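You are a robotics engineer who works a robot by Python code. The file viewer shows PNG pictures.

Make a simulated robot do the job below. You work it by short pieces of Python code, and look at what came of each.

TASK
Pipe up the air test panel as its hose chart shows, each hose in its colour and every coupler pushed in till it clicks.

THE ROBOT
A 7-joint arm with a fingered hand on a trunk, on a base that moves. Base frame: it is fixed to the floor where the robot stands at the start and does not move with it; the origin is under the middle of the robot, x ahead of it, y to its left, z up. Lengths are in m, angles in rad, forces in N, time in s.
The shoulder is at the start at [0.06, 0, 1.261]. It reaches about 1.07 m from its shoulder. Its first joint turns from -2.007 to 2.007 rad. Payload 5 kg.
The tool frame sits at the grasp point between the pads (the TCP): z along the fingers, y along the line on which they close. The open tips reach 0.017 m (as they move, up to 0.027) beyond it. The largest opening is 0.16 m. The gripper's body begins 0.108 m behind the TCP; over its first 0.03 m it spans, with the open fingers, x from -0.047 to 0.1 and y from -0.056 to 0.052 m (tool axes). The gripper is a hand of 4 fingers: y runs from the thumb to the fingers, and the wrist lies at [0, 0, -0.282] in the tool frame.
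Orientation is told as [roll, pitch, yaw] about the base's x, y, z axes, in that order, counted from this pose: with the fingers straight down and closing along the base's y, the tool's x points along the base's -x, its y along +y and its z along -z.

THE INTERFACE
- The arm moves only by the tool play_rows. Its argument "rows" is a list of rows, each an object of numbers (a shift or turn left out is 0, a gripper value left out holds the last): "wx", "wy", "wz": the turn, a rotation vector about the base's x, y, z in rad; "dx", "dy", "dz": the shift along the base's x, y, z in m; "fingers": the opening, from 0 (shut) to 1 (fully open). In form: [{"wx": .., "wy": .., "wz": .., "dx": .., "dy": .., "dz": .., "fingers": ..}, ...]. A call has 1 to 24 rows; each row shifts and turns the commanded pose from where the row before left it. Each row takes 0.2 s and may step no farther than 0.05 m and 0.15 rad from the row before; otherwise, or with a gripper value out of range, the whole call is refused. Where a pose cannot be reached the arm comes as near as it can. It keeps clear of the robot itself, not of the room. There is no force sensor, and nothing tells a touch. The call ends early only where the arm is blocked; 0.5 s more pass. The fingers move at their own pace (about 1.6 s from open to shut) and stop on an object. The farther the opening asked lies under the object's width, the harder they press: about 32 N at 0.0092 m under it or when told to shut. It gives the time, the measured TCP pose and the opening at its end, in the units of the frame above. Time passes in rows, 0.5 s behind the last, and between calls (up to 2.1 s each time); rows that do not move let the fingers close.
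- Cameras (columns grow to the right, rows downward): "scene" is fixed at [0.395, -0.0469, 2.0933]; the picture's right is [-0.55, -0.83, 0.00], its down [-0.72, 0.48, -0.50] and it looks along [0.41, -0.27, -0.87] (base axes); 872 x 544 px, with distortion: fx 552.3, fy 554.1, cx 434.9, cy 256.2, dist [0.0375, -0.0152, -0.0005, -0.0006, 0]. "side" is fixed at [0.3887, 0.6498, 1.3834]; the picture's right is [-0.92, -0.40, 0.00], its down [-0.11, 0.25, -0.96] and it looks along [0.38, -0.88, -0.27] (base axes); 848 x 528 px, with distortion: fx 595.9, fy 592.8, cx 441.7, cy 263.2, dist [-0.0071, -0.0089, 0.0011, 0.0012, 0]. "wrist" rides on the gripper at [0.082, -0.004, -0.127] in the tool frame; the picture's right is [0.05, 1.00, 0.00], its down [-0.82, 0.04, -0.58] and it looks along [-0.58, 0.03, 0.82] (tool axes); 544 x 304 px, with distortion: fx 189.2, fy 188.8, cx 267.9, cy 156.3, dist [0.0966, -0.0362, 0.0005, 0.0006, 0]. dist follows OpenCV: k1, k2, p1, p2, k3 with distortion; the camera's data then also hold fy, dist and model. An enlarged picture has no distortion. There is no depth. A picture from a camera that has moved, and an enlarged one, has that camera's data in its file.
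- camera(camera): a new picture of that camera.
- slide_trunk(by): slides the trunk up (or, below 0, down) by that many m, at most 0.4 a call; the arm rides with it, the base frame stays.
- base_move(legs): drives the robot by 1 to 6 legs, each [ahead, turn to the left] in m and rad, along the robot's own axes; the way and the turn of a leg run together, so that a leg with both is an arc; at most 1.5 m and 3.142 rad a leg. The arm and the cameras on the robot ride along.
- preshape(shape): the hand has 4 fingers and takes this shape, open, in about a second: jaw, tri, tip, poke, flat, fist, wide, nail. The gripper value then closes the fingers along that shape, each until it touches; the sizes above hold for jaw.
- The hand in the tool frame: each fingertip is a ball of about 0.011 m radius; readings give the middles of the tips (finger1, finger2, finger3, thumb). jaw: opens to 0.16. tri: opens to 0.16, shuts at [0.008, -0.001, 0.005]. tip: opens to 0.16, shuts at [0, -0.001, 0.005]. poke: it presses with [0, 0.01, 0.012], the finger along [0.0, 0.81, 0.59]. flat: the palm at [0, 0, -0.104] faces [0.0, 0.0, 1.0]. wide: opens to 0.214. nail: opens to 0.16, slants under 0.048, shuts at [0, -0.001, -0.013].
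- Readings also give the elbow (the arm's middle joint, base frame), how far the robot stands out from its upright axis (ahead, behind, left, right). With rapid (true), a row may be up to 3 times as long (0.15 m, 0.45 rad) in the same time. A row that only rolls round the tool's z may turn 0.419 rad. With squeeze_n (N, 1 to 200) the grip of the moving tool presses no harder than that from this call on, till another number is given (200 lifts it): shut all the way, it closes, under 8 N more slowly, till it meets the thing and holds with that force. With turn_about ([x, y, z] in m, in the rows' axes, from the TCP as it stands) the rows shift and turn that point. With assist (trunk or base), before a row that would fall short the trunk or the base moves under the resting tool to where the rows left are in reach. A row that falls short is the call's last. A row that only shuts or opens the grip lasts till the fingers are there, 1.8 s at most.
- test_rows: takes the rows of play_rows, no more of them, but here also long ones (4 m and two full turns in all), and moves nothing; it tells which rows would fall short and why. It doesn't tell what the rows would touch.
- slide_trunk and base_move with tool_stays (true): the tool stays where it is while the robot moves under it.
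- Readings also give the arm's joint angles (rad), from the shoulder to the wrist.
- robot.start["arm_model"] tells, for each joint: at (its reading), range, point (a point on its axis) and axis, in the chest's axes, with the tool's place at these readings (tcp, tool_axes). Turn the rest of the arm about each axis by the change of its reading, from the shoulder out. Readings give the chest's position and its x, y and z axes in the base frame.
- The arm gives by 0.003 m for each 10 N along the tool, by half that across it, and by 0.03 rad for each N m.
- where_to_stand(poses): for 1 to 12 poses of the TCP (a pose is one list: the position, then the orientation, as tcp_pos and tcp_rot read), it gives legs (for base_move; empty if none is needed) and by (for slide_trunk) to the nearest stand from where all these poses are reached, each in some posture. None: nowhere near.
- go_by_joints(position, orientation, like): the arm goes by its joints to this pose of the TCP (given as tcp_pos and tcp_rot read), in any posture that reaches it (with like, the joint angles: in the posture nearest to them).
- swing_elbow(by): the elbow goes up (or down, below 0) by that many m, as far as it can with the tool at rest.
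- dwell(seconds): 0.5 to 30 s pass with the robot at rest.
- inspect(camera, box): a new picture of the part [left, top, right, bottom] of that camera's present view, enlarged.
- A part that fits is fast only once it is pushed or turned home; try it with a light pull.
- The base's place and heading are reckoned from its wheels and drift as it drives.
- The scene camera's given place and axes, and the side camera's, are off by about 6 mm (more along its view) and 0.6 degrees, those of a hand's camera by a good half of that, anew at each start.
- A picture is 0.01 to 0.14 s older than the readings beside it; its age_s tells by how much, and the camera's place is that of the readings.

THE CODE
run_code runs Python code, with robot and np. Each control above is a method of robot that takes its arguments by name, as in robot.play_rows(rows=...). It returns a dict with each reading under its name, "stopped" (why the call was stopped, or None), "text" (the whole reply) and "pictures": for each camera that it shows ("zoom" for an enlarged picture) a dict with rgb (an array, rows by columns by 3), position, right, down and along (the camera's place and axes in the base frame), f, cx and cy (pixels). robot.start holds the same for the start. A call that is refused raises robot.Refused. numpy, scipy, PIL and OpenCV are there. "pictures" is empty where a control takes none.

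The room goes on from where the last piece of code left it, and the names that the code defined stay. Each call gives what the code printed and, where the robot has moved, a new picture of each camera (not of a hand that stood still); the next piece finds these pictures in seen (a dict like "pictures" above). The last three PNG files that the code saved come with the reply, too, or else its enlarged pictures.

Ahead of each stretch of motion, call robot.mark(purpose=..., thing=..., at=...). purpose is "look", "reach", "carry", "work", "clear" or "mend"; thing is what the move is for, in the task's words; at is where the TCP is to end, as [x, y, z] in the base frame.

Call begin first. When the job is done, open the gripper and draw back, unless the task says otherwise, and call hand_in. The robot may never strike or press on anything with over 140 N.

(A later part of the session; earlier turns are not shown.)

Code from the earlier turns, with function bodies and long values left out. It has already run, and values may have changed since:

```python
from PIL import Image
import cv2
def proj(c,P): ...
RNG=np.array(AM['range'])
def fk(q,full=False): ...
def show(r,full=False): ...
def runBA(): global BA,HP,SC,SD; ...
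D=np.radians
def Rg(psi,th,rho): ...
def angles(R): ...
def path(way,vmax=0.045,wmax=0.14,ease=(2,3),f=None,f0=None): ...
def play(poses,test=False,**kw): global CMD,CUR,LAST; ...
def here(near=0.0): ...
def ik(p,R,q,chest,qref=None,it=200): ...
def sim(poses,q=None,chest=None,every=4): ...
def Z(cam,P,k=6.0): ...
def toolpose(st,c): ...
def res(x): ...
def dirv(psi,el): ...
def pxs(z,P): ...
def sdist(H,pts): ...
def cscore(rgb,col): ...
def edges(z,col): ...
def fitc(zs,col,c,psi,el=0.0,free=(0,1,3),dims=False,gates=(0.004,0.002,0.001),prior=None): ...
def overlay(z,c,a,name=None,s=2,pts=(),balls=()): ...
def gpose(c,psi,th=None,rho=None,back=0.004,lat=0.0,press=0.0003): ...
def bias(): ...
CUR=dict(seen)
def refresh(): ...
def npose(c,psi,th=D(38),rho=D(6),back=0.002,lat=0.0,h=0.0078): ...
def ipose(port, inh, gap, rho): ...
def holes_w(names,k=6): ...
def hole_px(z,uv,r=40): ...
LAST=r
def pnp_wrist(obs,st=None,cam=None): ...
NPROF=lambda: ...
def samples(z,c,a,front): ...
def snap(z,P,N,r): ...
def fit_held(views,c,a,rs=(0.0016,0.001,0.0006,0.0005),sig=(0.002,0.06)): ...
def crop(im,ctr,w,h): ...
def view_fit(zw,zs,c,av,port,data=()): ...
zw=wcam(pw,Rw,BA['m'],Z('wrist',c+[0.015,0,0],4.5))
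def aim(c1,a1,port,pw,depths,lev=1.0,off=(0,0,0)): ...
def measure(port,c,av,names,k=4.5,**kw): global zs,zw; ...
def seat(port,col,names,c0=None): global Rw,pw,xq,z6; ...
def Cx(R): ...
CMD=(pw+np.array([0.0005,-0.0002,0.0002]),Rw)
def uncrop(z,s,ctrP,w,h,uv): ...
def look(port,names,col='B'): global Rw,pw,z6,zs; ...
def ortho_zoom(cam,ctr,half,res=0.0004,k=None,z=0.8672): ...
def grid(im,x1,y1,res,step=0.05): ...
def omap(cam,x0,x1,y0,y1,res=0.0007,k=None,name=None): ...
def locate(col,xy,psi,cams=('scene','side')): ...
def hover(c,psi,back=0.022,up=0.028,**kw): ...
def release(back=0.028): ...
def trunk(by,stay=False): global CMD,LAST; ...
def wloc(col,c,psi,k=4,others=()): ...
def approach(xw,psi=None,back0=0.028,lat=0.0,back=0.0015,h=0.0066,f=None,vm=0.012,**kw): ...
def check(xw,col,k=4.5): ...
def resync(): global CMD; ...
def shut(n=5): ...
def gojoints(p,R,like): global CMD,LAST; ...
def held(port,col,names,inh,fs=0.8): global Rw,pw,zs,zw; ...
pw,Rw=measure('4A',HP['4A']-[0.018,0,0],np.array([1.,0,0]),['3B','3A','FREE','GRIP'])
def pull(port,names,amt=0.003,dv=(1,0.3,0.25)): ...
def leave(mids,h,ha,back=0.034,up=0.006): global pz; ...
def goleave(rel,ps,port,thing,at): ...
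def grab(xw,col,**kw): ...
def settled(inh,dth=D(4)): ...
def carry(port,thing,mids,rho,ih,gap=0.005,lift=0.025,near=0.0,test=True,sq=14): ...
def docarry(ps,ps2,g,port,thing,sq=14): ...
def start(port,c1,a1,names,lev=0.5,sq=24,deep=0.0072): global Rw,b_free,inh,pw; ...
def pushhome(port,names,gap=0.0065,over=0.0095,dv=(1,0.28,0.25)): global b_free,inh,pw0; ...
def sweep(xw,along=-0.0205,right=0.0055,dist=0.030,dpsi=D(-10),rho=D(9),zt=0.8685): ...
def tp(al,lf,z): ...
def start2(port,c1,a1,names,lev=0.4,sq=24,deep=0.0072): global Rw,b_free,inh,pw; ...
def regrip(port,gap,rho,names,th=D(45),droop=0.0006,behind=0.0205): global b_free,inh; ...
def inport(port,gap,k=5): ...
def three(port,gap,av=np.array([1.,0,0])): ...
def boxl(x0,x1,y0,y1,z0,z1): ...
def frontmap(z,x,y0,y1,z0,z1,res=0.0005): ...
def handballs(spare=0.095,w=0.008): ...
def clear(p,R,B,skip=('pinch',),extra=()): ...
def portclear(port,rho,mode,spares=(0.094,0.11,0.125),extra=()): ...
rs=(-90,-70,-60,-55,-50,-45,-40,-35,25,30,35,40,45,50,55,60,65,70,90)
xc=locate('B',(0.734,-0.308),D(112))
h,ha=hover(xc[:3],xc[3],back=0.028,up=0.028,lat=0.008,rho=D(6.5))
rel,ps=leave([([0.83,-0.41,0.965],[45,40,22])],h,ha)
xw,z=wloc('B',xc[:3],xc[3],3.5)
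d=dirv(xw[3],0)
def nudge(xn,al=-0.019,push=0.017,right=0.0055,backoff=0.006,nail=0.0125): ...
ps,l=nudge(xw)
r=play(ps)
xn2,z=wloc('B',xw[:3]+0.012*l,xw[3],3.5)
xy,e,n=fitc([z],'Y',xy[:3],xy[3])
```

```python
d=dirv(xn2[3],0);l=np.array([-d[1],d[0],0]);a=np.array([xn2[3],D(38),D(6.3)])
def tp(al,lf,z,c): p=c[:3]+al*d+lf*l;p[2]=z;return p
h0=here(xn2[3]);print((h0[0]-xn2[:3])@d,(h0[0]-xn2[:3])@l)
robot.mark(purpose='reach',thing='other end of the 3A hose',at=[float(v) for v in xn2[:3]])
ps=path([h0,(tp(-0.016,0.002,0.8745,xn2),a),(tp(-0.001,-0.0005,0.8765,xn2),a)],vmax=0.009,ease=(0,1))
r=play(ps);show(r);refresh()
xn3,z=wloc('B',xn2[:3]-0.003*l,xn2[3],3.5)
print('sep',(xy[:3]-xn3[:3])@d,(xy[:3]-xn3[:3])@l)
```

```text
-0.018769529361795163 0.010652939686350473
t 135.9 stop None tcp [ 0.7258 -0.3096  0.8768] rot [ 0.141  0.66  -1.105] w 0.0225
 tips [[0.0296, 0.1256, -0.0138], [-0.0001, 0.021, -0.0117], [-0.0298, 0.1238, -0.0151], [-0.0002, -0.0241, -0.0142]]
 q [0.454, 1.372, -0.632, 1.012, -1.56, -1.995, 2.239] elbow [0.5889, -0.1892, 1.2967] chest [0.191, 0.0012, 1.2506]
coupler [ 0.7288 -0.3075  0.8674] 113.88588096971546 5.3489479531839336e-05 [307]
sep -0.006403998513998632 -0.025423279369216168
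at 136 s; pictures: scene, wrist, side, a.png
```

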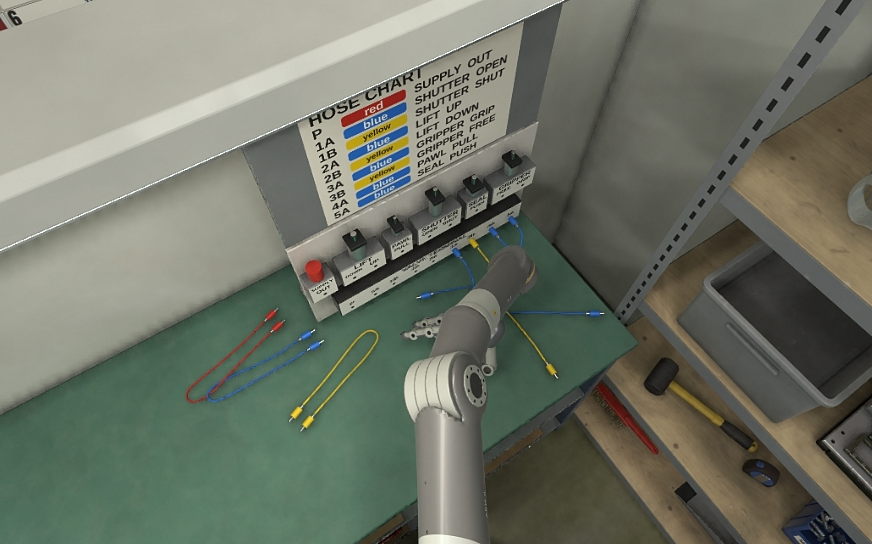

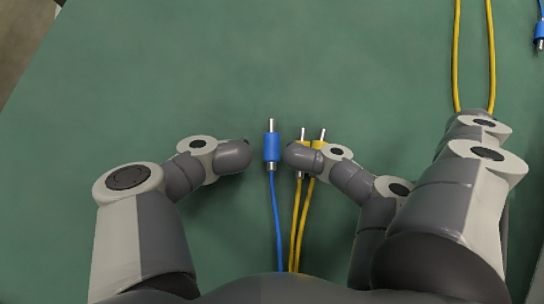

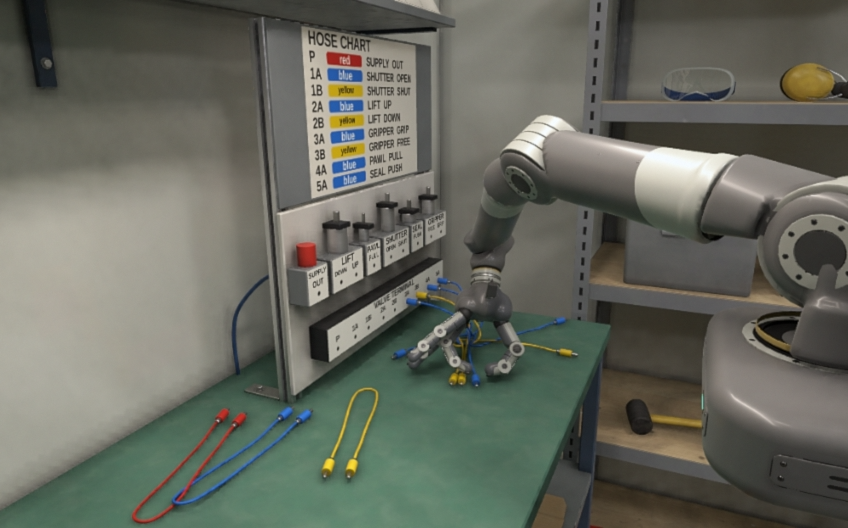

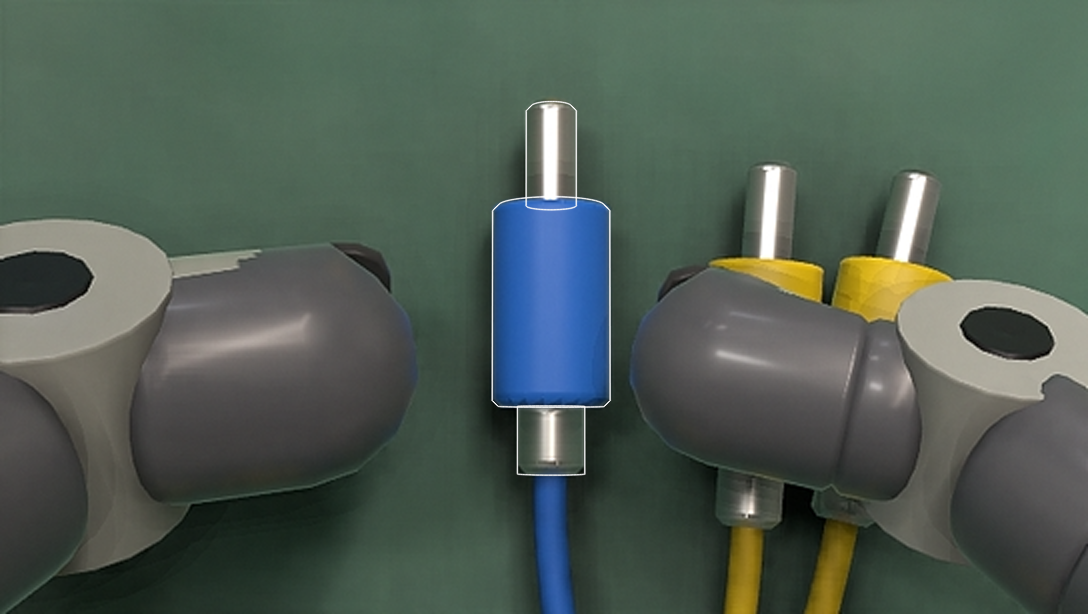

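```python
def slant(xn,sep,extra=0.0015,al=-0.001,psi=None):
    global d,l
    psi=xn[3] if psi is None else psi
    d=dirv(psi,0);l=np.array([-d[1],d[0],0]);a=np.array([psi,D(38),D(6)]);b=np.clip(bias(),-0.0005,0.0005)
    lfe=max(0.002,0.021+0.0145-sep+extra);ps=[]
    for lf in np.linspace(min(0.0045,lfe),lfe,3):
        off=min(0.0179,sep-0.021+lf);h=max(0.0061,0.007+np.sqrt(0.018**2-off**2)-0.0115+0.0003)
        ps.append((tp(al,lf,0.8605+h,xn)+b,Rg(*a),None))
    return ps
ps=slant(xn3,0.0254,psi=D(112));print([np.round(p[0],4) for p in ps])
r=play(ps);r=shut();show(r)
x,ih=check(xn3+np.r_[0.009*l,0,0,0,0],'B',3.5)
```

```text
[array([ 0.7255, -0.3103,  0.8724]), array([ 0.7222, -0.3117,  0.8698]), array([ 0.7189, -0.313 ,  0.8671])]
width 0.0066 t 138.3
t 138.3 stop None tcp [ 0.7177 -0.3132  0.8676] rot [ 0.135  0.655 -1.109] w 0.0066
 tips [[0.0301, 0.1162, -0.0081], [0.0002, 0.012, -0.0123], [-0.0303, 0.1194, -0.0101], [-0.0003, -0.018, -0.0148]]
 q [0.454, 1.384, -0.642, 1.019, -1.564, -1.977, 2.215] elbow [0.5871, -0.1892, 1.2903] chest [0.191, 0.0014, 1.2506]
coupler [ 0.7168 -0.3143  0.8674] 122.6923011918372 0.0003521754392098399 [249]
in hand mm [-0.2317 -1.3283 -0.8781] [ 0.7886 -0.1896  0.5849] tcp z 0.8669925104614049 cmd-meas [1.1209 0.0936 0.0782] [111.7009  37.7512   6.1255]
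at 138 s; pictures: scene, wrist, side, a.png
```

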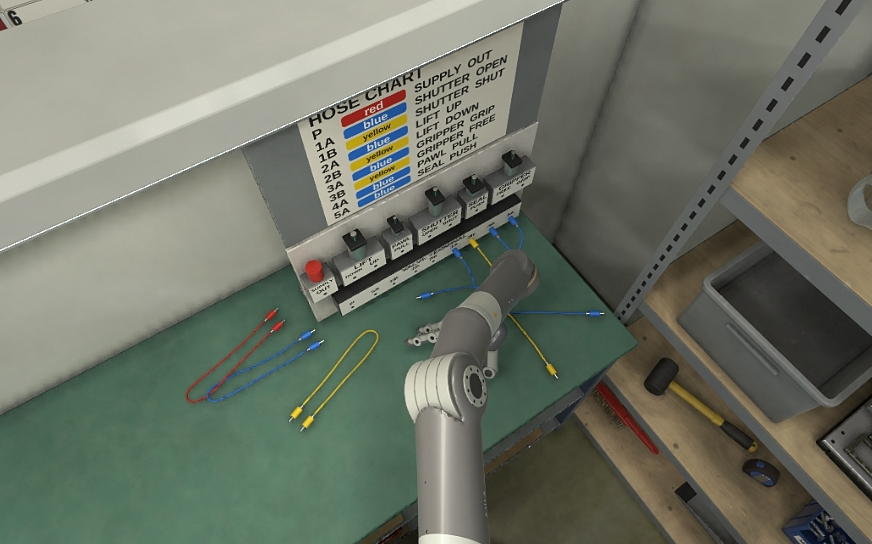

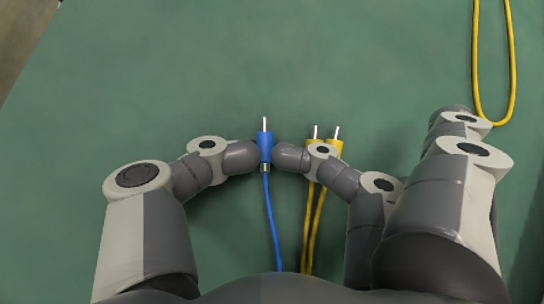

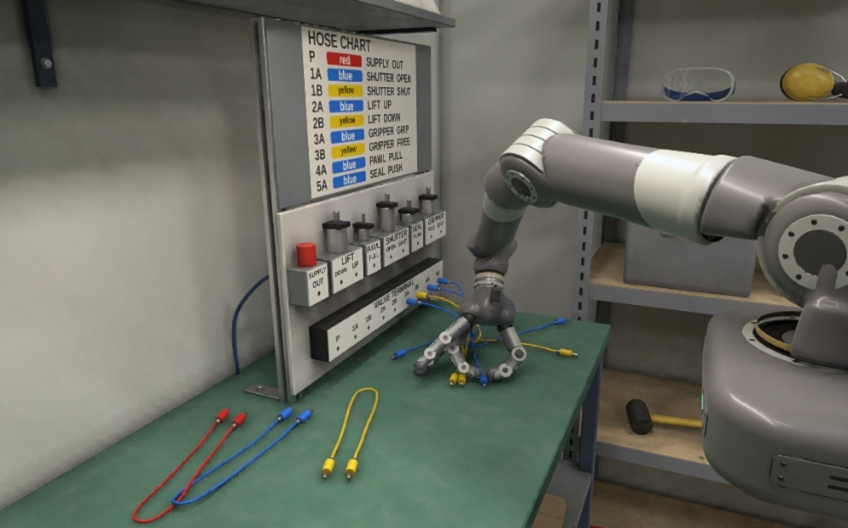

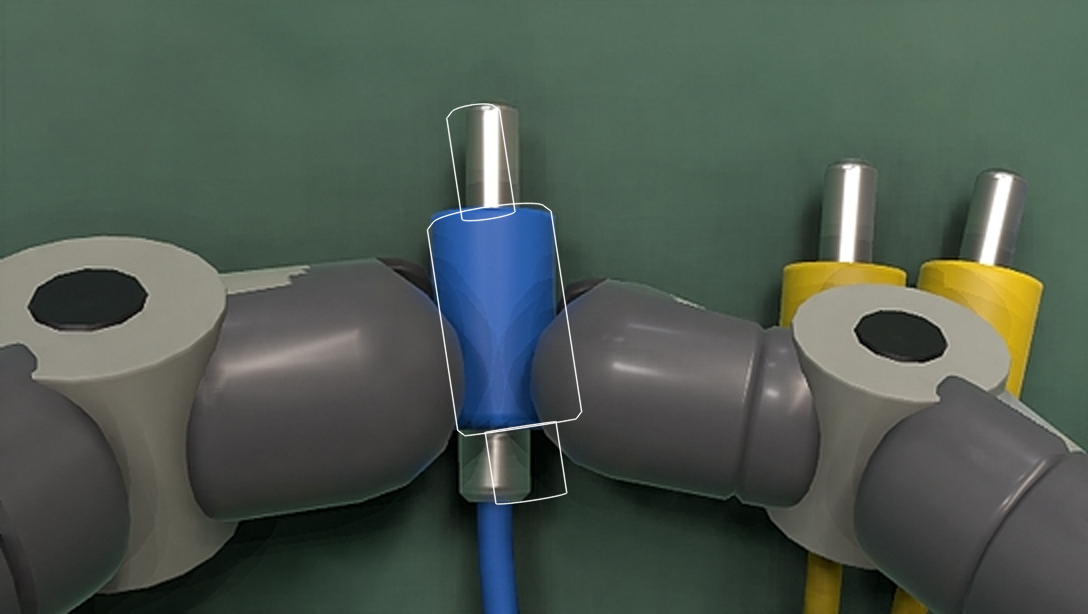

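```python
inh=settled((np.array([-0.0002,-0.0025,-0.0009]),np.array([0.788,0,0.615])));inh[0][1]=-0.0025
for rho in(28,32,38):
    ps,ps2,g=carry('GRIP','',[([0.75,-0.42,0.975],[70,38,14]),([0.83,-0.58,1.05],[22,36,rho-5])],D(rho),inh,near=D(112))
    q=sim(ps+ps2,every=6)
    Rr=Rg(0,D(45),D(rho+2));gp=HP['GRIP']+[-0.008,0,0]-Rr@np.array([0,-0.001,-0.0138]);print('pad',ik(gp,Rr,q,np.array(LAST['chest position'])))
```

```text
17 5
0 [ 0.46  1.37 -0.64  1.01 -1.57 -2.    2.24] 0.0 elbow [ 0.59 -0.19  1.3 ] wrist [ 0.76 -0.48  1.1 ]
6 [ 0.62  1.18 -0.63  1.17 -1.37 -1.85  2.45] 0.0 elbow [ 0.54 -0.23  1.37] wrist [ 0.65 -0.56  1.18]
12 [ 0.56  1.09 -0.77  1.24 -1.2  -1.31  2.71] 0.0 elbow [ 0.54 -0.21  1.41] wrist [ 0.63 -0.56  1.25]
15 [ 0.55  1.1  -0.68  1.06 -1.55 -0.8   3.  ] 0.0122 elbow [ 0.54 -0.21  1.4 ] wrist [ 0.7  -0.55  1.27]
16 [ 0.52  1.15 -0.75  1.   -1.57 -0.78  3.  ] 0.0507 elbow [ 0.55 -0.2   1.38] wrist [ 0.72 -0.55  1.28]
17 [ 0.52  1.18 -0.78  0.95 -1.57 -0.79  3.  ] 0.0662 elbow [ 0.56 -0.21  1.37] wrist [ 0.73 -0.55  1.27]
18 [ 0.52  1.21 -0.8   0.89 -1.57 -0.81  3.  ] 0.0824 elbow [ 0.56 -0.21  1.36] wrist [ 0.75 -0.55  1.27]
19 [ 0.52  1.24 -0.82  0.85 -1.57 -0.82  3.  ] 0.0953 elbow [ 0.56 -0.21  1.35] wrist [ 0.75 -0.55  1.27]
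20 [ 0.52  1.26 -0.84  0.82 -1.57 -0.83  3.  ] 0.1043 elbow [ 0.56 -0.21  1.35] wrist [ 0.76 -0.55  1.27]
21 [ 0.52  1.26 -0.85  0.8  -1.57 -0.83  3.  ] 0.1089 elbow [ 0.56 -0.21  1.34] wrist [ 0.76 -0.55  1.27]
pad (array([ 0.5988,  1.2816, -0.6659,  0.7905, -1.3706, -0.725 ,  3.002 ]), np.float64(9.950150771683505e-05))
17 5
0 [ 0.46  1.37 -0.64  1.01 -1.57 -2.    2.24] 0.0 elbow [ 0.59 -0.19  1.3 ] wrist [ 0.76 -0.48  1.1 ]
6 [ 0.62  1.17 -0.63  1.17 -1.37 -1.85  2.46] 0.0 elbow [ 0.54 -0.23  1.37] wrist [ 0.65 -0.56  1.19]
12 [ 0.53  1.07 -0.77  1.3  -1.15 -1.26  2.59] 0.0 elbow [ 0.54 -0.2   1.41] wrist [ 0.63 -0.55  1.25]
16 [ 0.49  1.13 -0.73  1.07 -1.55 -0.67  3.  ] 0.0107 elbow [ 0.56 -0.19  1.39] wrist [ 0.72 -0.53  1.27]
17 [ 0.49  1.16 -0.75  1.02 -1.57 -0.68  3.  ] 0.0271 elbow [ 0.56 -0.19  1.38] wrist [ 0.73 -0.53  1.27]
18 [ 0.48  1.19 -0.78  0.97 -1.57 -0.7   3.  ] 0.0442 elbow [ 0.56 -0.2   1.37] wrist [ 0.75 -0.53  1.27]
19 [ 0.48  1.21 -0.8   0.93 -1.57 -0.71  3.  ] 0.0576 elbow [ 0.57 -0.2   1.36] wrist [ 0.75 -0.53  1.27]
20 [ 0.48  1.23 -0.82  0.9  -1.57 -0.72  3.  ] 0.0668 elbow [ 0.57 -0.2   1.35] wrist [ 0.76 -0.53  1.27]
21 [ 0.48  1.24 -0.83  0.89 -1.57 -0.73  3.  ] 0.0715 elbow [ 0.57 -0.2   1.35] wrist [ 0.76 -0.53  1.27]
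pad (array([ 0.5796,  1.2553, -0.6343,  0.8581, -1.33  , -0.6424,  2.8356]), np.float64(2.035280683398253e-06))
17 5
0 [ 0.46  1.37 -0.64  1.01 -1.57 -2.    2.24] 0.0 elbow [ 0.59 -0.19  1.3 ] wrist [ 0.76 -0.48  1.1 ]
6 [ 0.62  1.17 -0.63  1.17 -1.37 -1.84  2.46] 0.0 elbow [ 0.54 -0.23  1.37] wrist [ 0.65 -0.56  1.19]
12 [ 0.5   1.05 -0.77  1.4  -1.06 -1.2   2.41] 0.0 elbow [ 0.54 -0.19  1.42] wrist [ 0.62 -0.53  1.24]
18 [ 0.37  1.24 -0.96  1.07 -1.3  -0.67  2.97] 0.0 elbow [ 0.59 -0.16  1.35] wrist [ 0.75 -0.51  1.25]
20 [ 0.43  1.2  -0.8   1.   -1.53 -0.57  3.  ] 0.0049 elbow [ 0.58 -0.18  1.36] wrist [ 0.76 -0.51  1.25]
21 [ 0.44  1.2  -0.77  0.99 -1.57 -0.56  3.  ] 0.01 elbow [ 0.57 -0.18  1.37] wrist [ 0.76 -0.51  1.25]
pad (array([ 0.5739,  1.2165, -0.5521,  0.9409, -1.2414, -0.5145,  2.5357]), np.float64(6.334435284849212e-06))
at 138 s; pictures: none, as the robot has not moved
```

```python
def manifold(p,R,chest,seed,n=40,step=0.06):
    q,e=ik(p,R,np.array(seed,float),chest);out=[]
    if e>1e-3: return out
    for sgn in(1,-1):
        qq=q.copy();prev=None;lst=[]
        for i in range(n):
            P,Q,ps_,ax=fk(qq,True);J=np.vstack([np.cross(ax,P-ps_).T,0.3*ax.T]);nv=np.linalg.svd(J)[2][-1]
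            nv=nv*(np.sign(nv@prev) if prev is not None else sgn*np.sign(nv[2]));prev=nv
            q2,e=ik(p,R,np.clip(qq+step*nv,RNG[:,0],RNG[:,1]),chest)
            if e>1e-3 or np.linalg.norm(q2-qq)<step*0.3: break
            qq=q2;lst.append(qq.copy())
        out=(lst[::-1]+[q] if sgn==1 else out+lst)
    return out
ch=np.array(LAST['chest position'])
for rho in(32,40):
    g_,a_=ipose('GRIP',inh,-0.008,D(rho))
    for dz in(0,0.05,0.1):
        for seed in([0.75,1.2,-0.1,1.0,-1.9,-0.6,2.5],[0.1,1.5,-1.4,1.0,-0.5,-0.9,2.6]):
            M=manifold(g_,Rg(*a_),ch+[0,0,dz],seed)
            print(rho,dz,len(M))
            for q in M[::max(1,len(M)//6)]: print('    ',np.round(q,2),np.round(fk(q,True)[2][3]+ch+[0,0,dz],2))
```

```text
32 0 0
32 0 0
32 0.05 0
32 0.05 0
32 0.1 0
32 0.1 0
40 0 0
40 0 0
40 0.05 20
     [ 0.58  1.21 -0.42  0.94 -1.95 -0.29  3.  ] [ 0.56 -0.22  1.41]
     [ 0.55  1.22 -0.5   0.94 -1.82 -0.33  2.96] [ 0.56 -0.21  1.4 ]
     [ 0.51  1.24 -0.59  0.94 -1.69 -0.38  2.94] [ 0.57 -0.2   1.39]
     [ 0.47  1.27 -0.7   0.94 -1.56 -0.43  2.93] [ 0.58 -0.19  1.39]
     [ 0.43  1.31 -0.81  0.94 -1.44 -0.49  2.94] [ 0.59 -0.18  1.38]
     [ 0.39  1.35 -0.92  0.94 -1.33 -0.55  2.96] [ 0.59 -0.17  1.36]
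     [ 0.36  1.39 -1.03  0.94 -1.22 -0.61  2.99] [ 0.6  -0.17  1.35]
40 0.05 20
     [ 0.58  1.21 -0.42  0.94 -1.95 -0.29  3.  ] [ 0.56 -0.22  1.41]
     [ 0.55  1.22 -0.48  0.94 -1.84 -0.33  2.97] [ 0.56 -0.21  1.4 ]
     [ 0.51  1.24 -0.58  0.94 -1.7  -0.37  2.94] [ 0.57 -0.2   1.39]
     [ 0.47  1.27 -0.68  0.94 -1.58 -0.43  2.93] [ 0.58 -0.19  1.39]
     [ 0.43  1.3  -0.79  0.94 -1.46 -0.48  2.94] [ 0.58 -0.18  1.38]
     [ 0.4   1.34 -0.9   0.94 -1.34 -0.54  2.96] [ 0.59 -0.18  1.36]
     [ 0.37  1.39 -1.02  0.94 -1.23 -0.61  2.99] [ 0.6  -0.17  1.35]
40 0.1 30
     [ 0.66  1.27 -0.24  0.91 -2.14 -0.18  3.  ] [ 0.55 -0.24  1.43]
     [ 0.62  1.28 -0.34  0.91 -1.91 -0.22  2.89] [ 0.55 -0.23  1.43]
     [ 0.55  1.31 -0.49  0.91 -1.68 -0.3   2.82] [ 0.57 -0.22  1.42]
     [ 0.49  1.35 -0.67  0.91 -1.47 -0.39  2.82] [ 0.58 -0.2   1.4 ]
     [ 0.42  1.41 -0.86  0.91 -1.28 -0.49  2.87] [ 0.59 -0.18  1.39]
     [ 0.37  1.49 -1.05  0.91 -1.11 -0.59  2.94] [ 0.6  -0.17  1.36]
40 0.1 29
     [ 0.66  1.27 -0.24  0.91 -2.13 -0.18  3.  ] [ 0.55 -0.24  1.43]
     [ 0.62  1.28 -0.33  0.91 -1.94 -0.22  2.9 ] [ 0.55 -0.23  1.43]
     [ 0.58  1.3  -0.44  0.91 -1.75 -0.27  2.84] [ 0.56 -0.22  1.42]
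     [ 0.52  1.33 -0.57  0.91 -1.58 -0.34  2.82] [ 0.57 -0.21  1.41]
     [ 0.47  1.37 -0.72  0.91 -1.42 -0.41  2.83] [ 0.58 -0.2   1.4 ]
     [ 0.42  1.42 -0.87  0.91 -1.27 -0.49  2.87] [ 0.59 -0.18  1.39]
     [ 0.38  1.48 -1.03  0.91 -1.14 -0.57  2.93] [ 0.6  -0.17  1.37]
     [ 0.34  1.54 -1.18  0.91 -1.   -0.65  3.  ] [ 0.6  -0.16  1.35]
at 138 s; pictures: none, as the robot has not moved
```

```python
for rho in(47,):
    ps,ps2,g=carry('GRIP','',[([0.75,-0.42,0.975],[70,38,17]),([0.83,-0.58,1.05],[22,36,rho-8])],D(rho),inh,near=D(112))
    q=sim(ps+ps2,every=4)
    g_,a_=ipose('GRIP',inh,-0.02,D(rho));print('deep',ik(g_,Rg(*a_),q,ch))
    print(min((clear(p,R,handballs(0.094)),i) for i,(p,R,f) in enumerate(ps+ps2) if i>3))
play(ps+ps2+[(g_,Rg(*a_),None)],test=True);
```

```text
18 5
0 [ 0.46  1.37 -0.64  1.01 -1.57 -2.    2.24] 0.0 elbow [ 0.59 -0.19  1.3 ] wrist [ 0.76 -0.48  1.1 ]
4 [ 0.58  1.24 -0.61  1.09 -1.45 -1.97  2.38] 0.0 elbow [ 0.55 -0.22  1.35] wrist [ 0.69 -0.54  1.16]
8 [ 0.62  1.1  -0.65  1.31 -1.26 -1.68  2.37] 0.0 elbow [ 0.53 -0.23  1.4 ] wrist [ 0.61 -0.56  1.2 ]
12 [ 0.52  1.03 -0.74  1.46 -1.01 -1.24  2.24] 0.0 elbow [ 0.54 -0.19  1.43] wrist [ 0.6  -0.53  1.22]
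16 [ 0.33  1.14 -0.88  1.32 -0.93 -0.6   2.33] 0.0 elbow [ 0.58 -0.14  1.39] wrist [ 0.7  -0.49  1.23]
20 [ 0.33  1.21 -0.88  1.14 -1.18 -0.44  2.59] 0.0 elbow [ 0.59 -0.15  1.36] wrist [ 0.75 -0.48  1.23]
22 [ 0.34  1.23 -0.88  1.11 -1.22 -0.44  2.65] 0.0001 elbow [ 0.59 -0.15  1.36] wrist [ 0.76 -0.48  1.23]
deep (array([ 0.35  ,  1.2757, -0.8944,  0.9945, -1.3799, -0.4247,  2.8462]), np.float64(5.027268368855011e-06))
((np.float64(0.02434440780920035), 'f1', 'grip'), 22)
every row is in reach
fingertips at the last pose, as now bent (base frame): [[0.966, -0.715, 1.167], [0.938, -0.653, 1.082], [0.915, -0.74, 1.148], [0.936, -0.632, 1.061]]
at 138 s; pictures: scene, wrist, side
```

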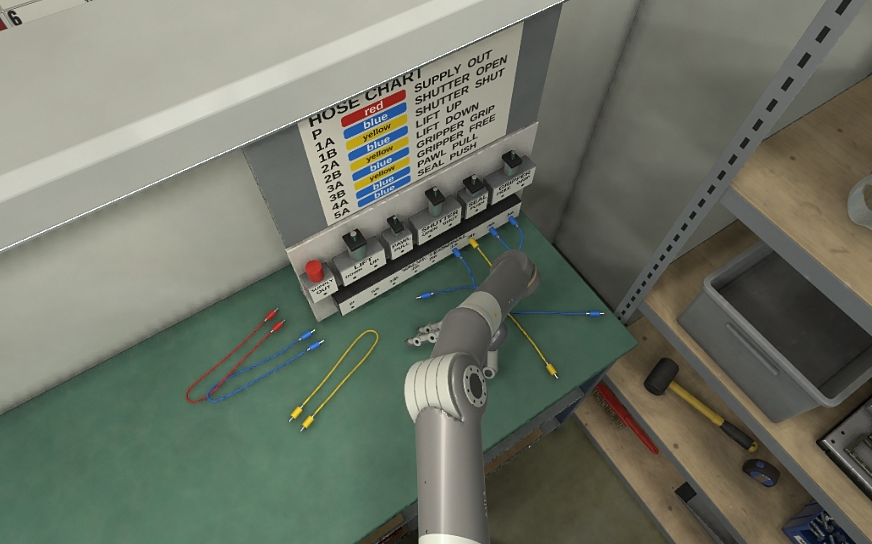

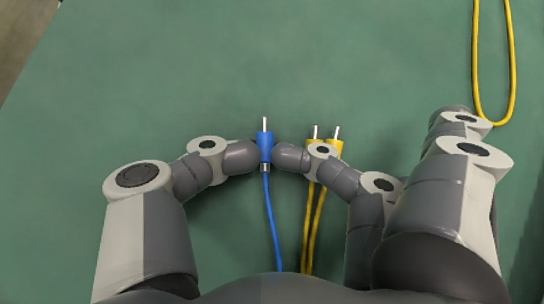

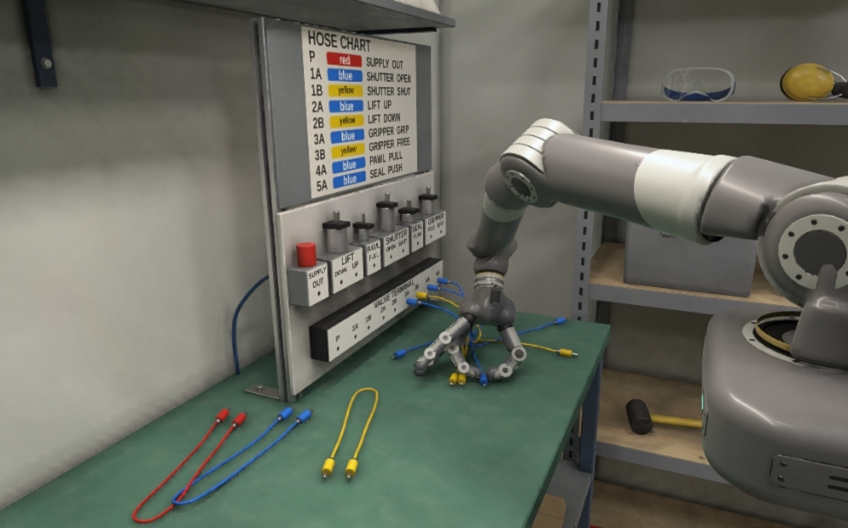

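```python
robot.mark(purpose='carry',thing='other end of the 3A hose to port GRIP',at=(g+[0.011,0,0]).tolist())
r=play(ps[:4]);print(r['width']);assert r['width']>0.003
r=play(ps[4:],squeeze_n=10);show(r);refresh()
Image.fromarray(Z('side',[0.86,-0.5,0.96],2.5)['rgb']).save('b.png')
Image.fromarray(cv2.resize(Z('wrist',CMD[0],2.5)['rgb'],None,fx=2,fy=2)).save('a.png')
```

```text
0.006
t 143.1 stop None tcp [ 0.8774 -0.6537  1.0678] rot [ 0.903  0.385 -2.682] w 0.0037
 tips [[0.0297, 0.0953, 0.004], [-0.0001, 0.0116, -0.0117], [-0.0299, 0.0931, 0.0039], [-0.0005, -0.0173, -0.0123]]
 q [0.312, 1.175, -0.902, 1.272, -1.002, -0.504, 2.428] elbow [0.59, -0.1419, 1.3782] chest [0.1914, 0.0012, 1.251]
at 143 s; pictures: scene, wrist, side, b.png, a.png
```

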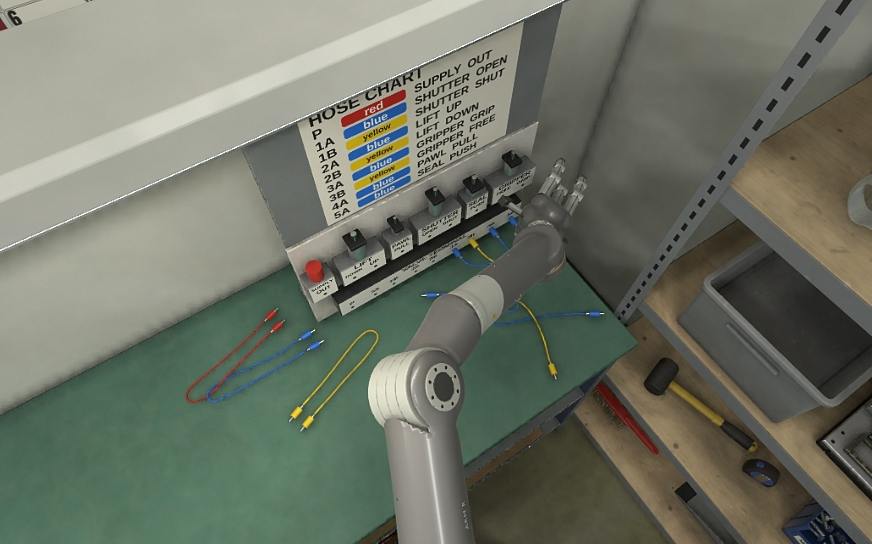

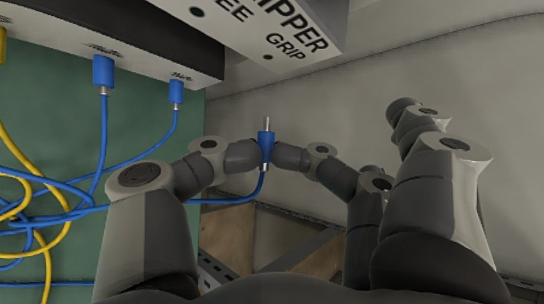

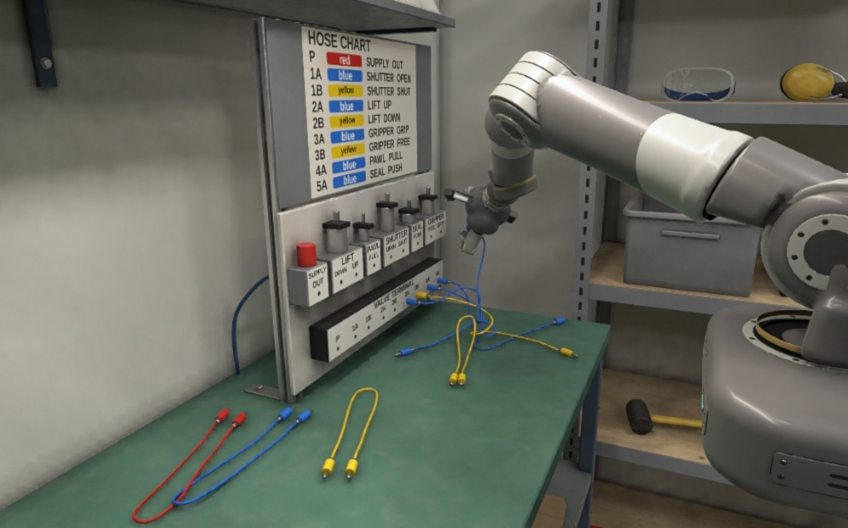

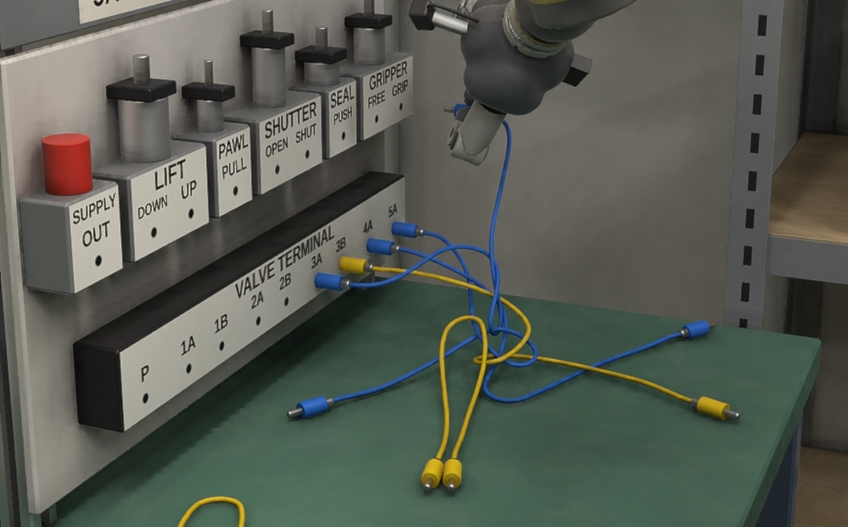

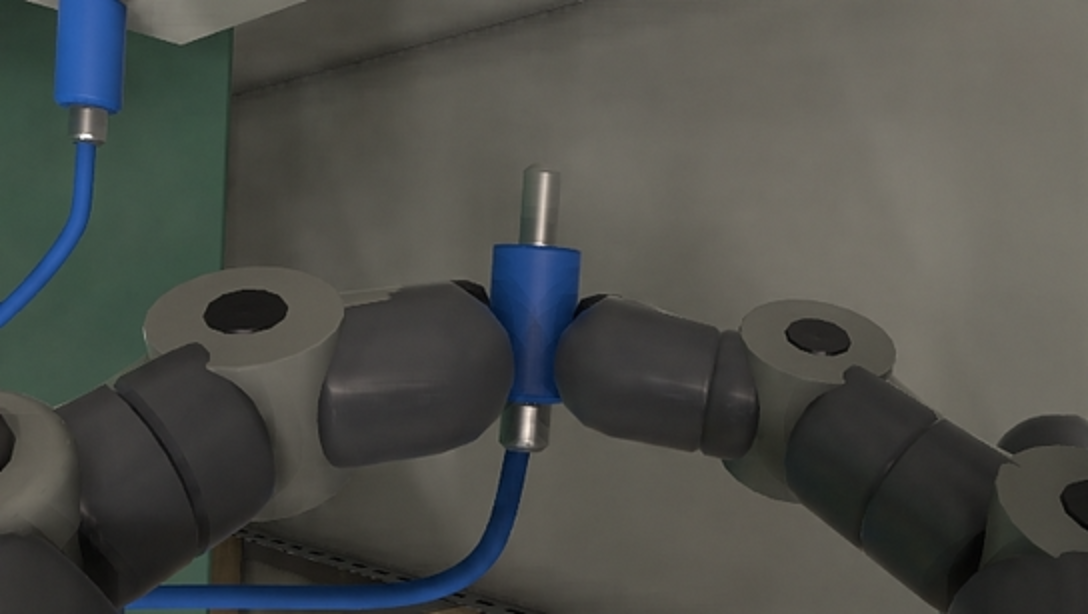

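```python
nm=['FREE','GRIP']
inh0=(np.array([-0.001,-0.0022,0.001]),np.array([0.87,0.04,0.49]))
c1,a1=held('GRIP','B',nm,inh0)
zs=Z('side',c1,6);zc=Z('scene',c1,6)
Image.fromarray(np.hstack([crop(overlay(z,c1,a1,None,s),pxs(z,c1)[0]*s,560,560) for z,s in((zs,4),(zc,4))])).save('b.png')
```

```text
FREE [ 4.8 16.6] | GRIP [ 4.7 13.1] | 
tip-hole mm [-45.0392  -1.4296   1.4088] axis [0.9958 0.0539 0.0735] in hand [-1.218  -2.0603  2.0853] [0.8772 0.0261 0.4795] cmd-meas [1.0088 1.1506 1.462 ] pnp 1.7
at 143 s; pictures: a.png, b.png
```

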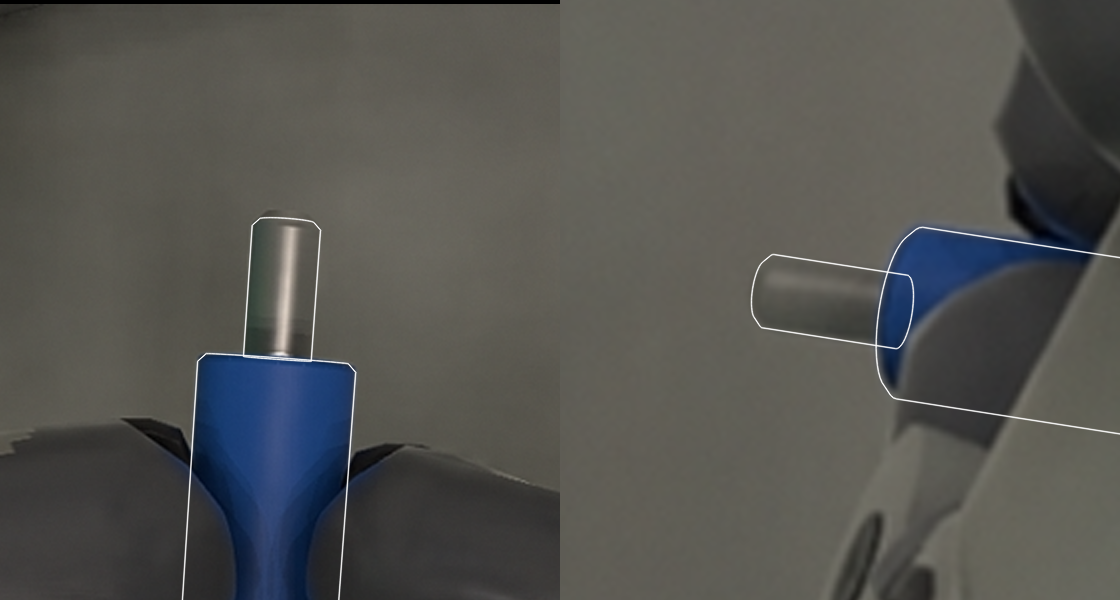

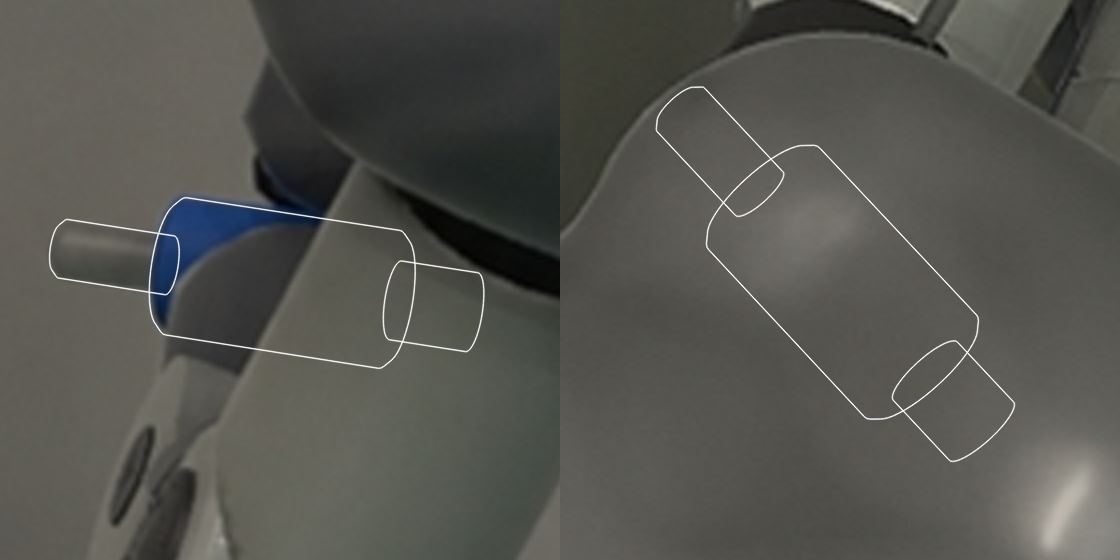

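```python
inh=(Rw.T@(c1-pw),Rw.T@a1)
qn=np.array(LAST['joint angles'])
for rho in(42,44,47,50):
    g_,a_=ipose('GRIP',inh,-0.006,D(rho));R_=Rg(*a_)
    print(rho,np.degrees(a_),clear(g_,R_,handballs(0.095)),ik(g_+[0.003,0,0],R_,qn,ch))
```

```text
42 [ 2.0129 27.3162 41.9824] (np.float64(0.015228957128123487), 'f1', 'cgcap') (array([ 0.3326,  1.3243, -1.0502,  0.9178, -1.5713, -0.6121,  3.002 ]), np.float64(0.0855367467429062))
44 [ 2.0795 27.2186 43.9811] (np.float64(0.013394474758446231), 'f1', 'cgcap') (array([ 0.3158,  1.3192, -1.0391,  0.9481, -1.5713, -0.5573,  3.002 ]), np.float64(0.06903630240961431))
47 [ 2.1932 27.0591 46.9791] (np.float64(0.009761119822469818), 'cam', 'cserod') (array([ 0.2957,  1.3097, -1.0141,  0.9888, -1.5713, -0.4712,  3.002 ]), np.float64(0.04238784546112742))
50 [ 2.3268 26.8807 49.9767] (np.float64(0.00615310665084942), 'cam', 'cserod') (array([ 0.2833,  1.2959, -0.9747,  1.024 , -1.5713, -0.3777,  3.002 ]), np.float64(0.01172492475386986))
at 143 s; pictures: none, as the robot has not moved
```

```python
for rho in(47,50,52):
    g_,a_=ipose('GRIP',inh,-0.006,D(rho));R_=Rg(*a_)
    for dz in(0.05,0.1,0.15,0.2):
        M=manifold(g_+[0.003,0,0],R_,ch+[0,0,dz],[0.5,1.3,-0.6,1.0,-1.6,-0.3,2.8])
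        print(rho,dz,len(M),np.round(min(M,key=lambda q:q[6]),2) if M else None)
```

```text
47 0.05 0 None
47 0.1 11 [ 0.37  1.41 -0.83  0.93 -1.57 -0.29  2.97]
47 0.15 16 [ 0.41  1.48 -0.77  0.86 -1.57 -0.21  2.92]
47 0.2 10 [ 0.44  1.59 -0.78  0.75 -1.59 -0.18  2.97]
50 0.05 17 [ 0.33  1.33 -0.85  1.   -1.57 -0.27  2.92]
50 0.1 26 [ 0.4   1.36 -0.7   0.96 -1.57 -0.14  2.76]
50 0.15 58 [ 0.5   1.41 -0.47  0.89  0.17 -0.01  0.78]
50 0.2 57 [ 0.5   1.53 -0.53  0.78  0.28 -0.01  0.74]
52 0.05 25 [ 0.35  1.3  -0.77  1.02 -1.56 -0.18  2.78]
52 0.1 59 [ 0.47  1.31 -0.5   0.97  0.26 -0.02  0.68]
52 0.15 56 [ 0.47  1.42 -0.52  0.9   0.38 -0.04  0.63]
52 0.2 55 [ 0.47  1.55 -0.58  0.79  0.46 -0.04  0.63]
at 143 s; pictures: none, as the robot has not moved
```

```python
g_,a_=ipose('GRIP',inh,0.005,D(50))
robot.mark(purpose='carry',thing='other end of the 3A hose to port GRIP',at=(g_+[0.011,0,0]).tolist())
trunk(0.10,stay=True);refresh()
p,R=toolpose(LAST,CUR['wrist']);print('cmd-meas',(CMD[0]-p)*1000,np.degrees(angles(R)),np.degrees(here()[1]))
ch=np.array(LAST['chest position'])
gd,ad=ipose('GRIP',inh,-0.009,D(50))
ps=path([here(),(g_+[-0.015,0,0],a_),(g_,a_)],vmax=0.016,ease=(1,3));sim(ps+[(gd,Rg(*ad),None)],every=1)
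play(ps+[(gd,Rg(*ad),None)],test=True);
```

```text
t 145.2 stop None tcp [ 0.879  -0.6532  1.0672] rot [ 0.908  0.386 -2.68 ] w 0.0037
 tips [[0.0297, 0.0953, 0.004], [-0.0001, 0.0116, -0.0117], [-0.0299, 0.0931, 0.0039], [-0.0005, -0.0173, -0.0123]]
 q [0.319, 1.365, -0.915, 1.216, -0.696, -0.513, 2.251] elbow [0.6077, -0.1473, 1.4033] chest [0.1918, -0.0013, 1.3493]
cmd-meas [1.2266 1.2037 1.1596] [ 0.7277 33.3861 46.8897] [ 1.0081 33.2333 46.9956]
0 [ 0.3   1.37 -0.92  1.19 -0.77 -0.44  2.28] 0.0 elbow [ 0.61 -0.14  1.4 ] wrist [ 0.74 -0.48  1.23]
1 [ 0.3   1.38 -0.88  1.13 -0.95 -0.31  2.37] 0.0 elbow [ 0.61 -0.14  1.4 ] wrist [ 0.76 -0.46  1.23]
2 [ 0.32  1.37 -0.84  1.09 -1.07 -0.26  2.43] 0.0 elbow [ 0.61 -0.15  1.4 ] wrist [ 0.77 -0.46  1.23]
3 [ 0.33  1.37 -0.81  1.06 -1.15 -0.23  2.47] 0.0001 elbow [ 0.61 -0.15  1.4 ] wrist [ 0.78 -0.46  1.23]
4 [ 0.34  1.37 -0.8   1.04 -1.2  -0.21  2.5 ] 0.0001 elbow [ 0.6  -0.16  1.4 ] wrist [ 0.78 -0.46  1.23]
5 [ 0.37  1.37 -0.75  0.98 -1.47 -0.17  2.72] 0.0001 elbow [ 0.6  -0.17  1.4 ] wrist [ 0.8  -0.46  1.23]
every row is in reach
fingertips at the last pose, as now bent (base frame): [[0.962, -0.703, 1.146], [0.927, -0.651, 1.082], [0.91, -0.725, 1.127], [0.925, -0.631, 1.061]]
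at 145 s; pictures: scene, wrist, side
```

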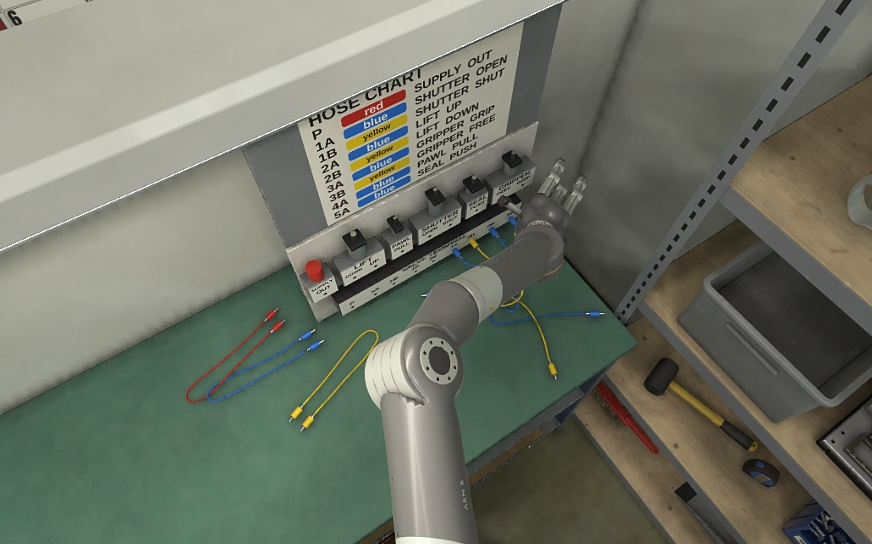

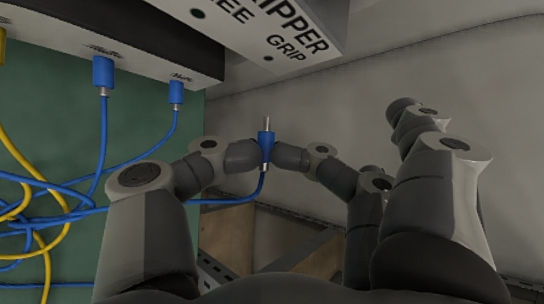

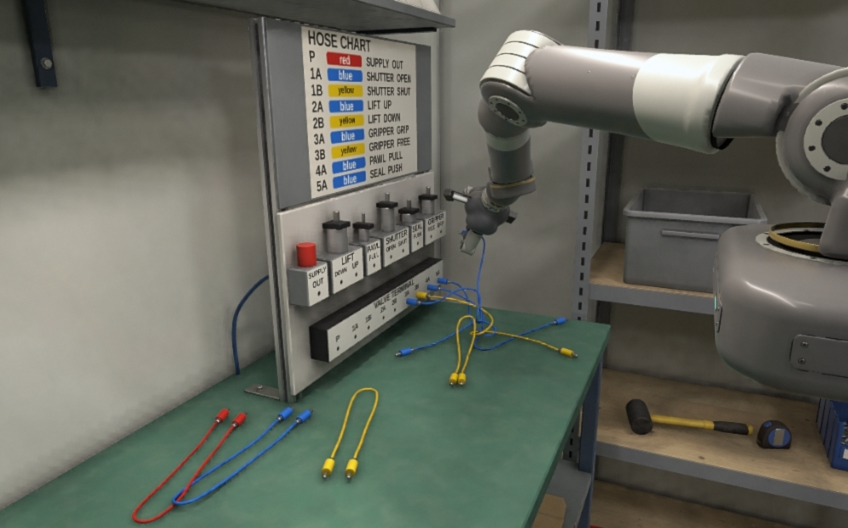

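```python
bb=np.array([0.001,0.001,0.001])
ps=path([here(),(g_+bb+[-0.015,0,0],a_),(g_+bb,a_)],vmax=0.016,ease=(1,3))
r=play(ps);show(r)
nm=['FREE','GRIP']
c1,a1=held('GRIP','B',nm,inh)
```

```text
t 146.5 stop None tcp [ 0.9176 -0.649   1.0662] rot [ 0.925  0.302 -2.729] w 0.0036
 tips [[0.0297, 0.0953, 0.004], [-0.0001, 0.0116, -0.0117], [-0.0299, 0.0931, 0.0039], [-0.0005, -0.0173, -0.0123]]
 q [0.347, 1.363, -0.791, 1.051, -1.157, -0.218, 2.461] elbow [0.6027, -0.1542, 1.4016] chest [0.1918, -0.0014, 1.3494]
FREE [ 5.7 15.3] | GRIP [-0.6 13.2] | 
tip-hole mm [-5.5947  0.2592 -1.486 ] axis [ 1.     -0.0016 -0.001 ] in hand [-2.2069 -2.1618  3.9368] [0.8733 0.0251 0.4865] cmd-meas [ 1.6424 -0.8235  1.0261] pnp 1.4
at 146 s; pictures: scene, wrist, side, a.png
```

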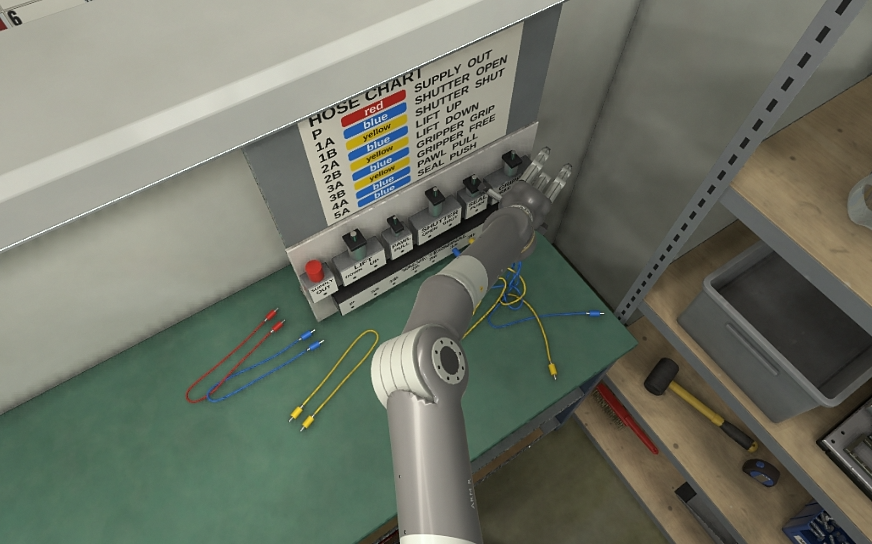

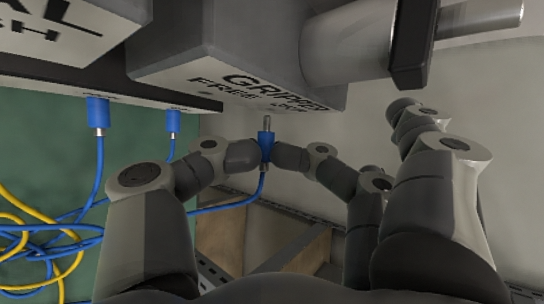

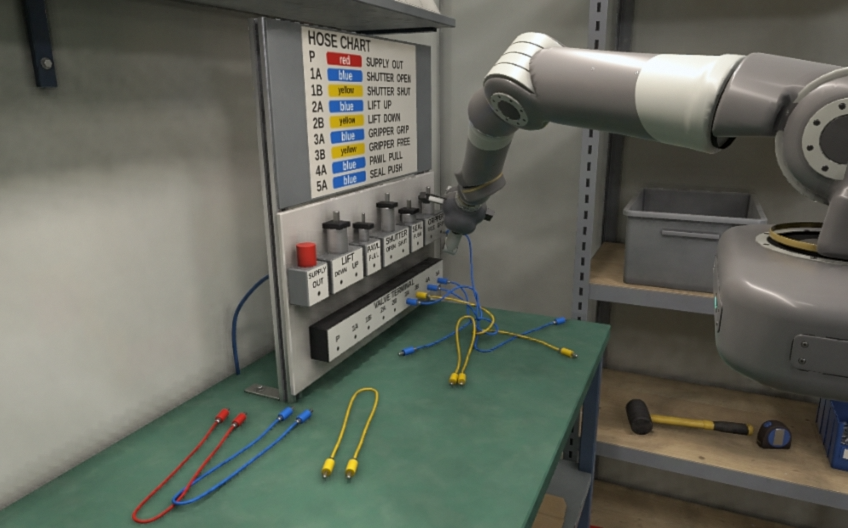

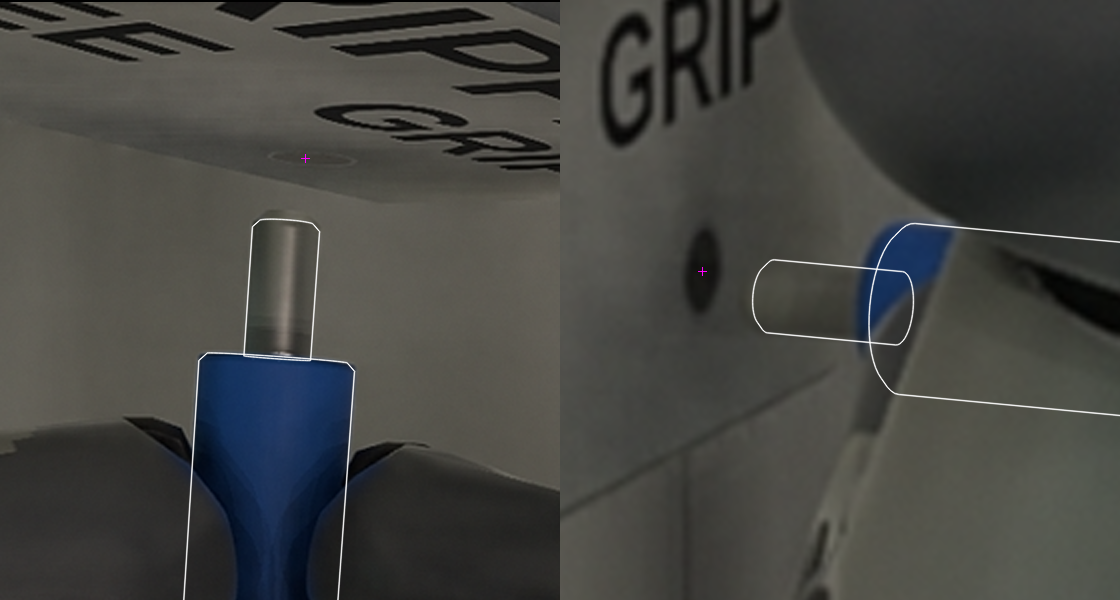

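```python
def manual(c1,dw,ds,sw=2,ss=5):
    """dw, ds: (coupler real - drawn) - (hole real - drawn), px in the shown wrist and side crops"""
    J=[];y=[]
    for z,dd,s in((zw,dw,sw),(zs,ds,ss)):
        Jz=np.array([(proj(z,c1+0.001*e)[0]-proj(z,c1)[0])*s for e in np.eye(3)]).T;J.append(Jz);y+=list(dd)
    J=np.vstack(J);dl=np.linalg.lstsq(J,np.array(y,float),rcond=None)[0];print('shift mm',dl,'resid px',J@dl-y)
    return c1+dl*0.001
c2=manual(c1,(-7,-2),(-12,-1));print((c2+a1*0.024-HP['GRIP'])*1000,Rw.T@(c2-pw)*1000)
view_fit(zw,zs,c2,a1,'GRIP')
im=np.array(Image.open('a.png')).astype(float);Image.fromarray(np.clip((im-40)*2.6,0,255).astype(np.uint8)).save('a.png')
```

```text
shift mm [0.2941 1.6841 0.4586] resid px [-0.7212 -0.789   0.7729 -0.576 ]
[-5.3006  1.9433 -1.0273] [-1.1662 -2.8907  2.7044]
at 146 s; pictures: a.png
```

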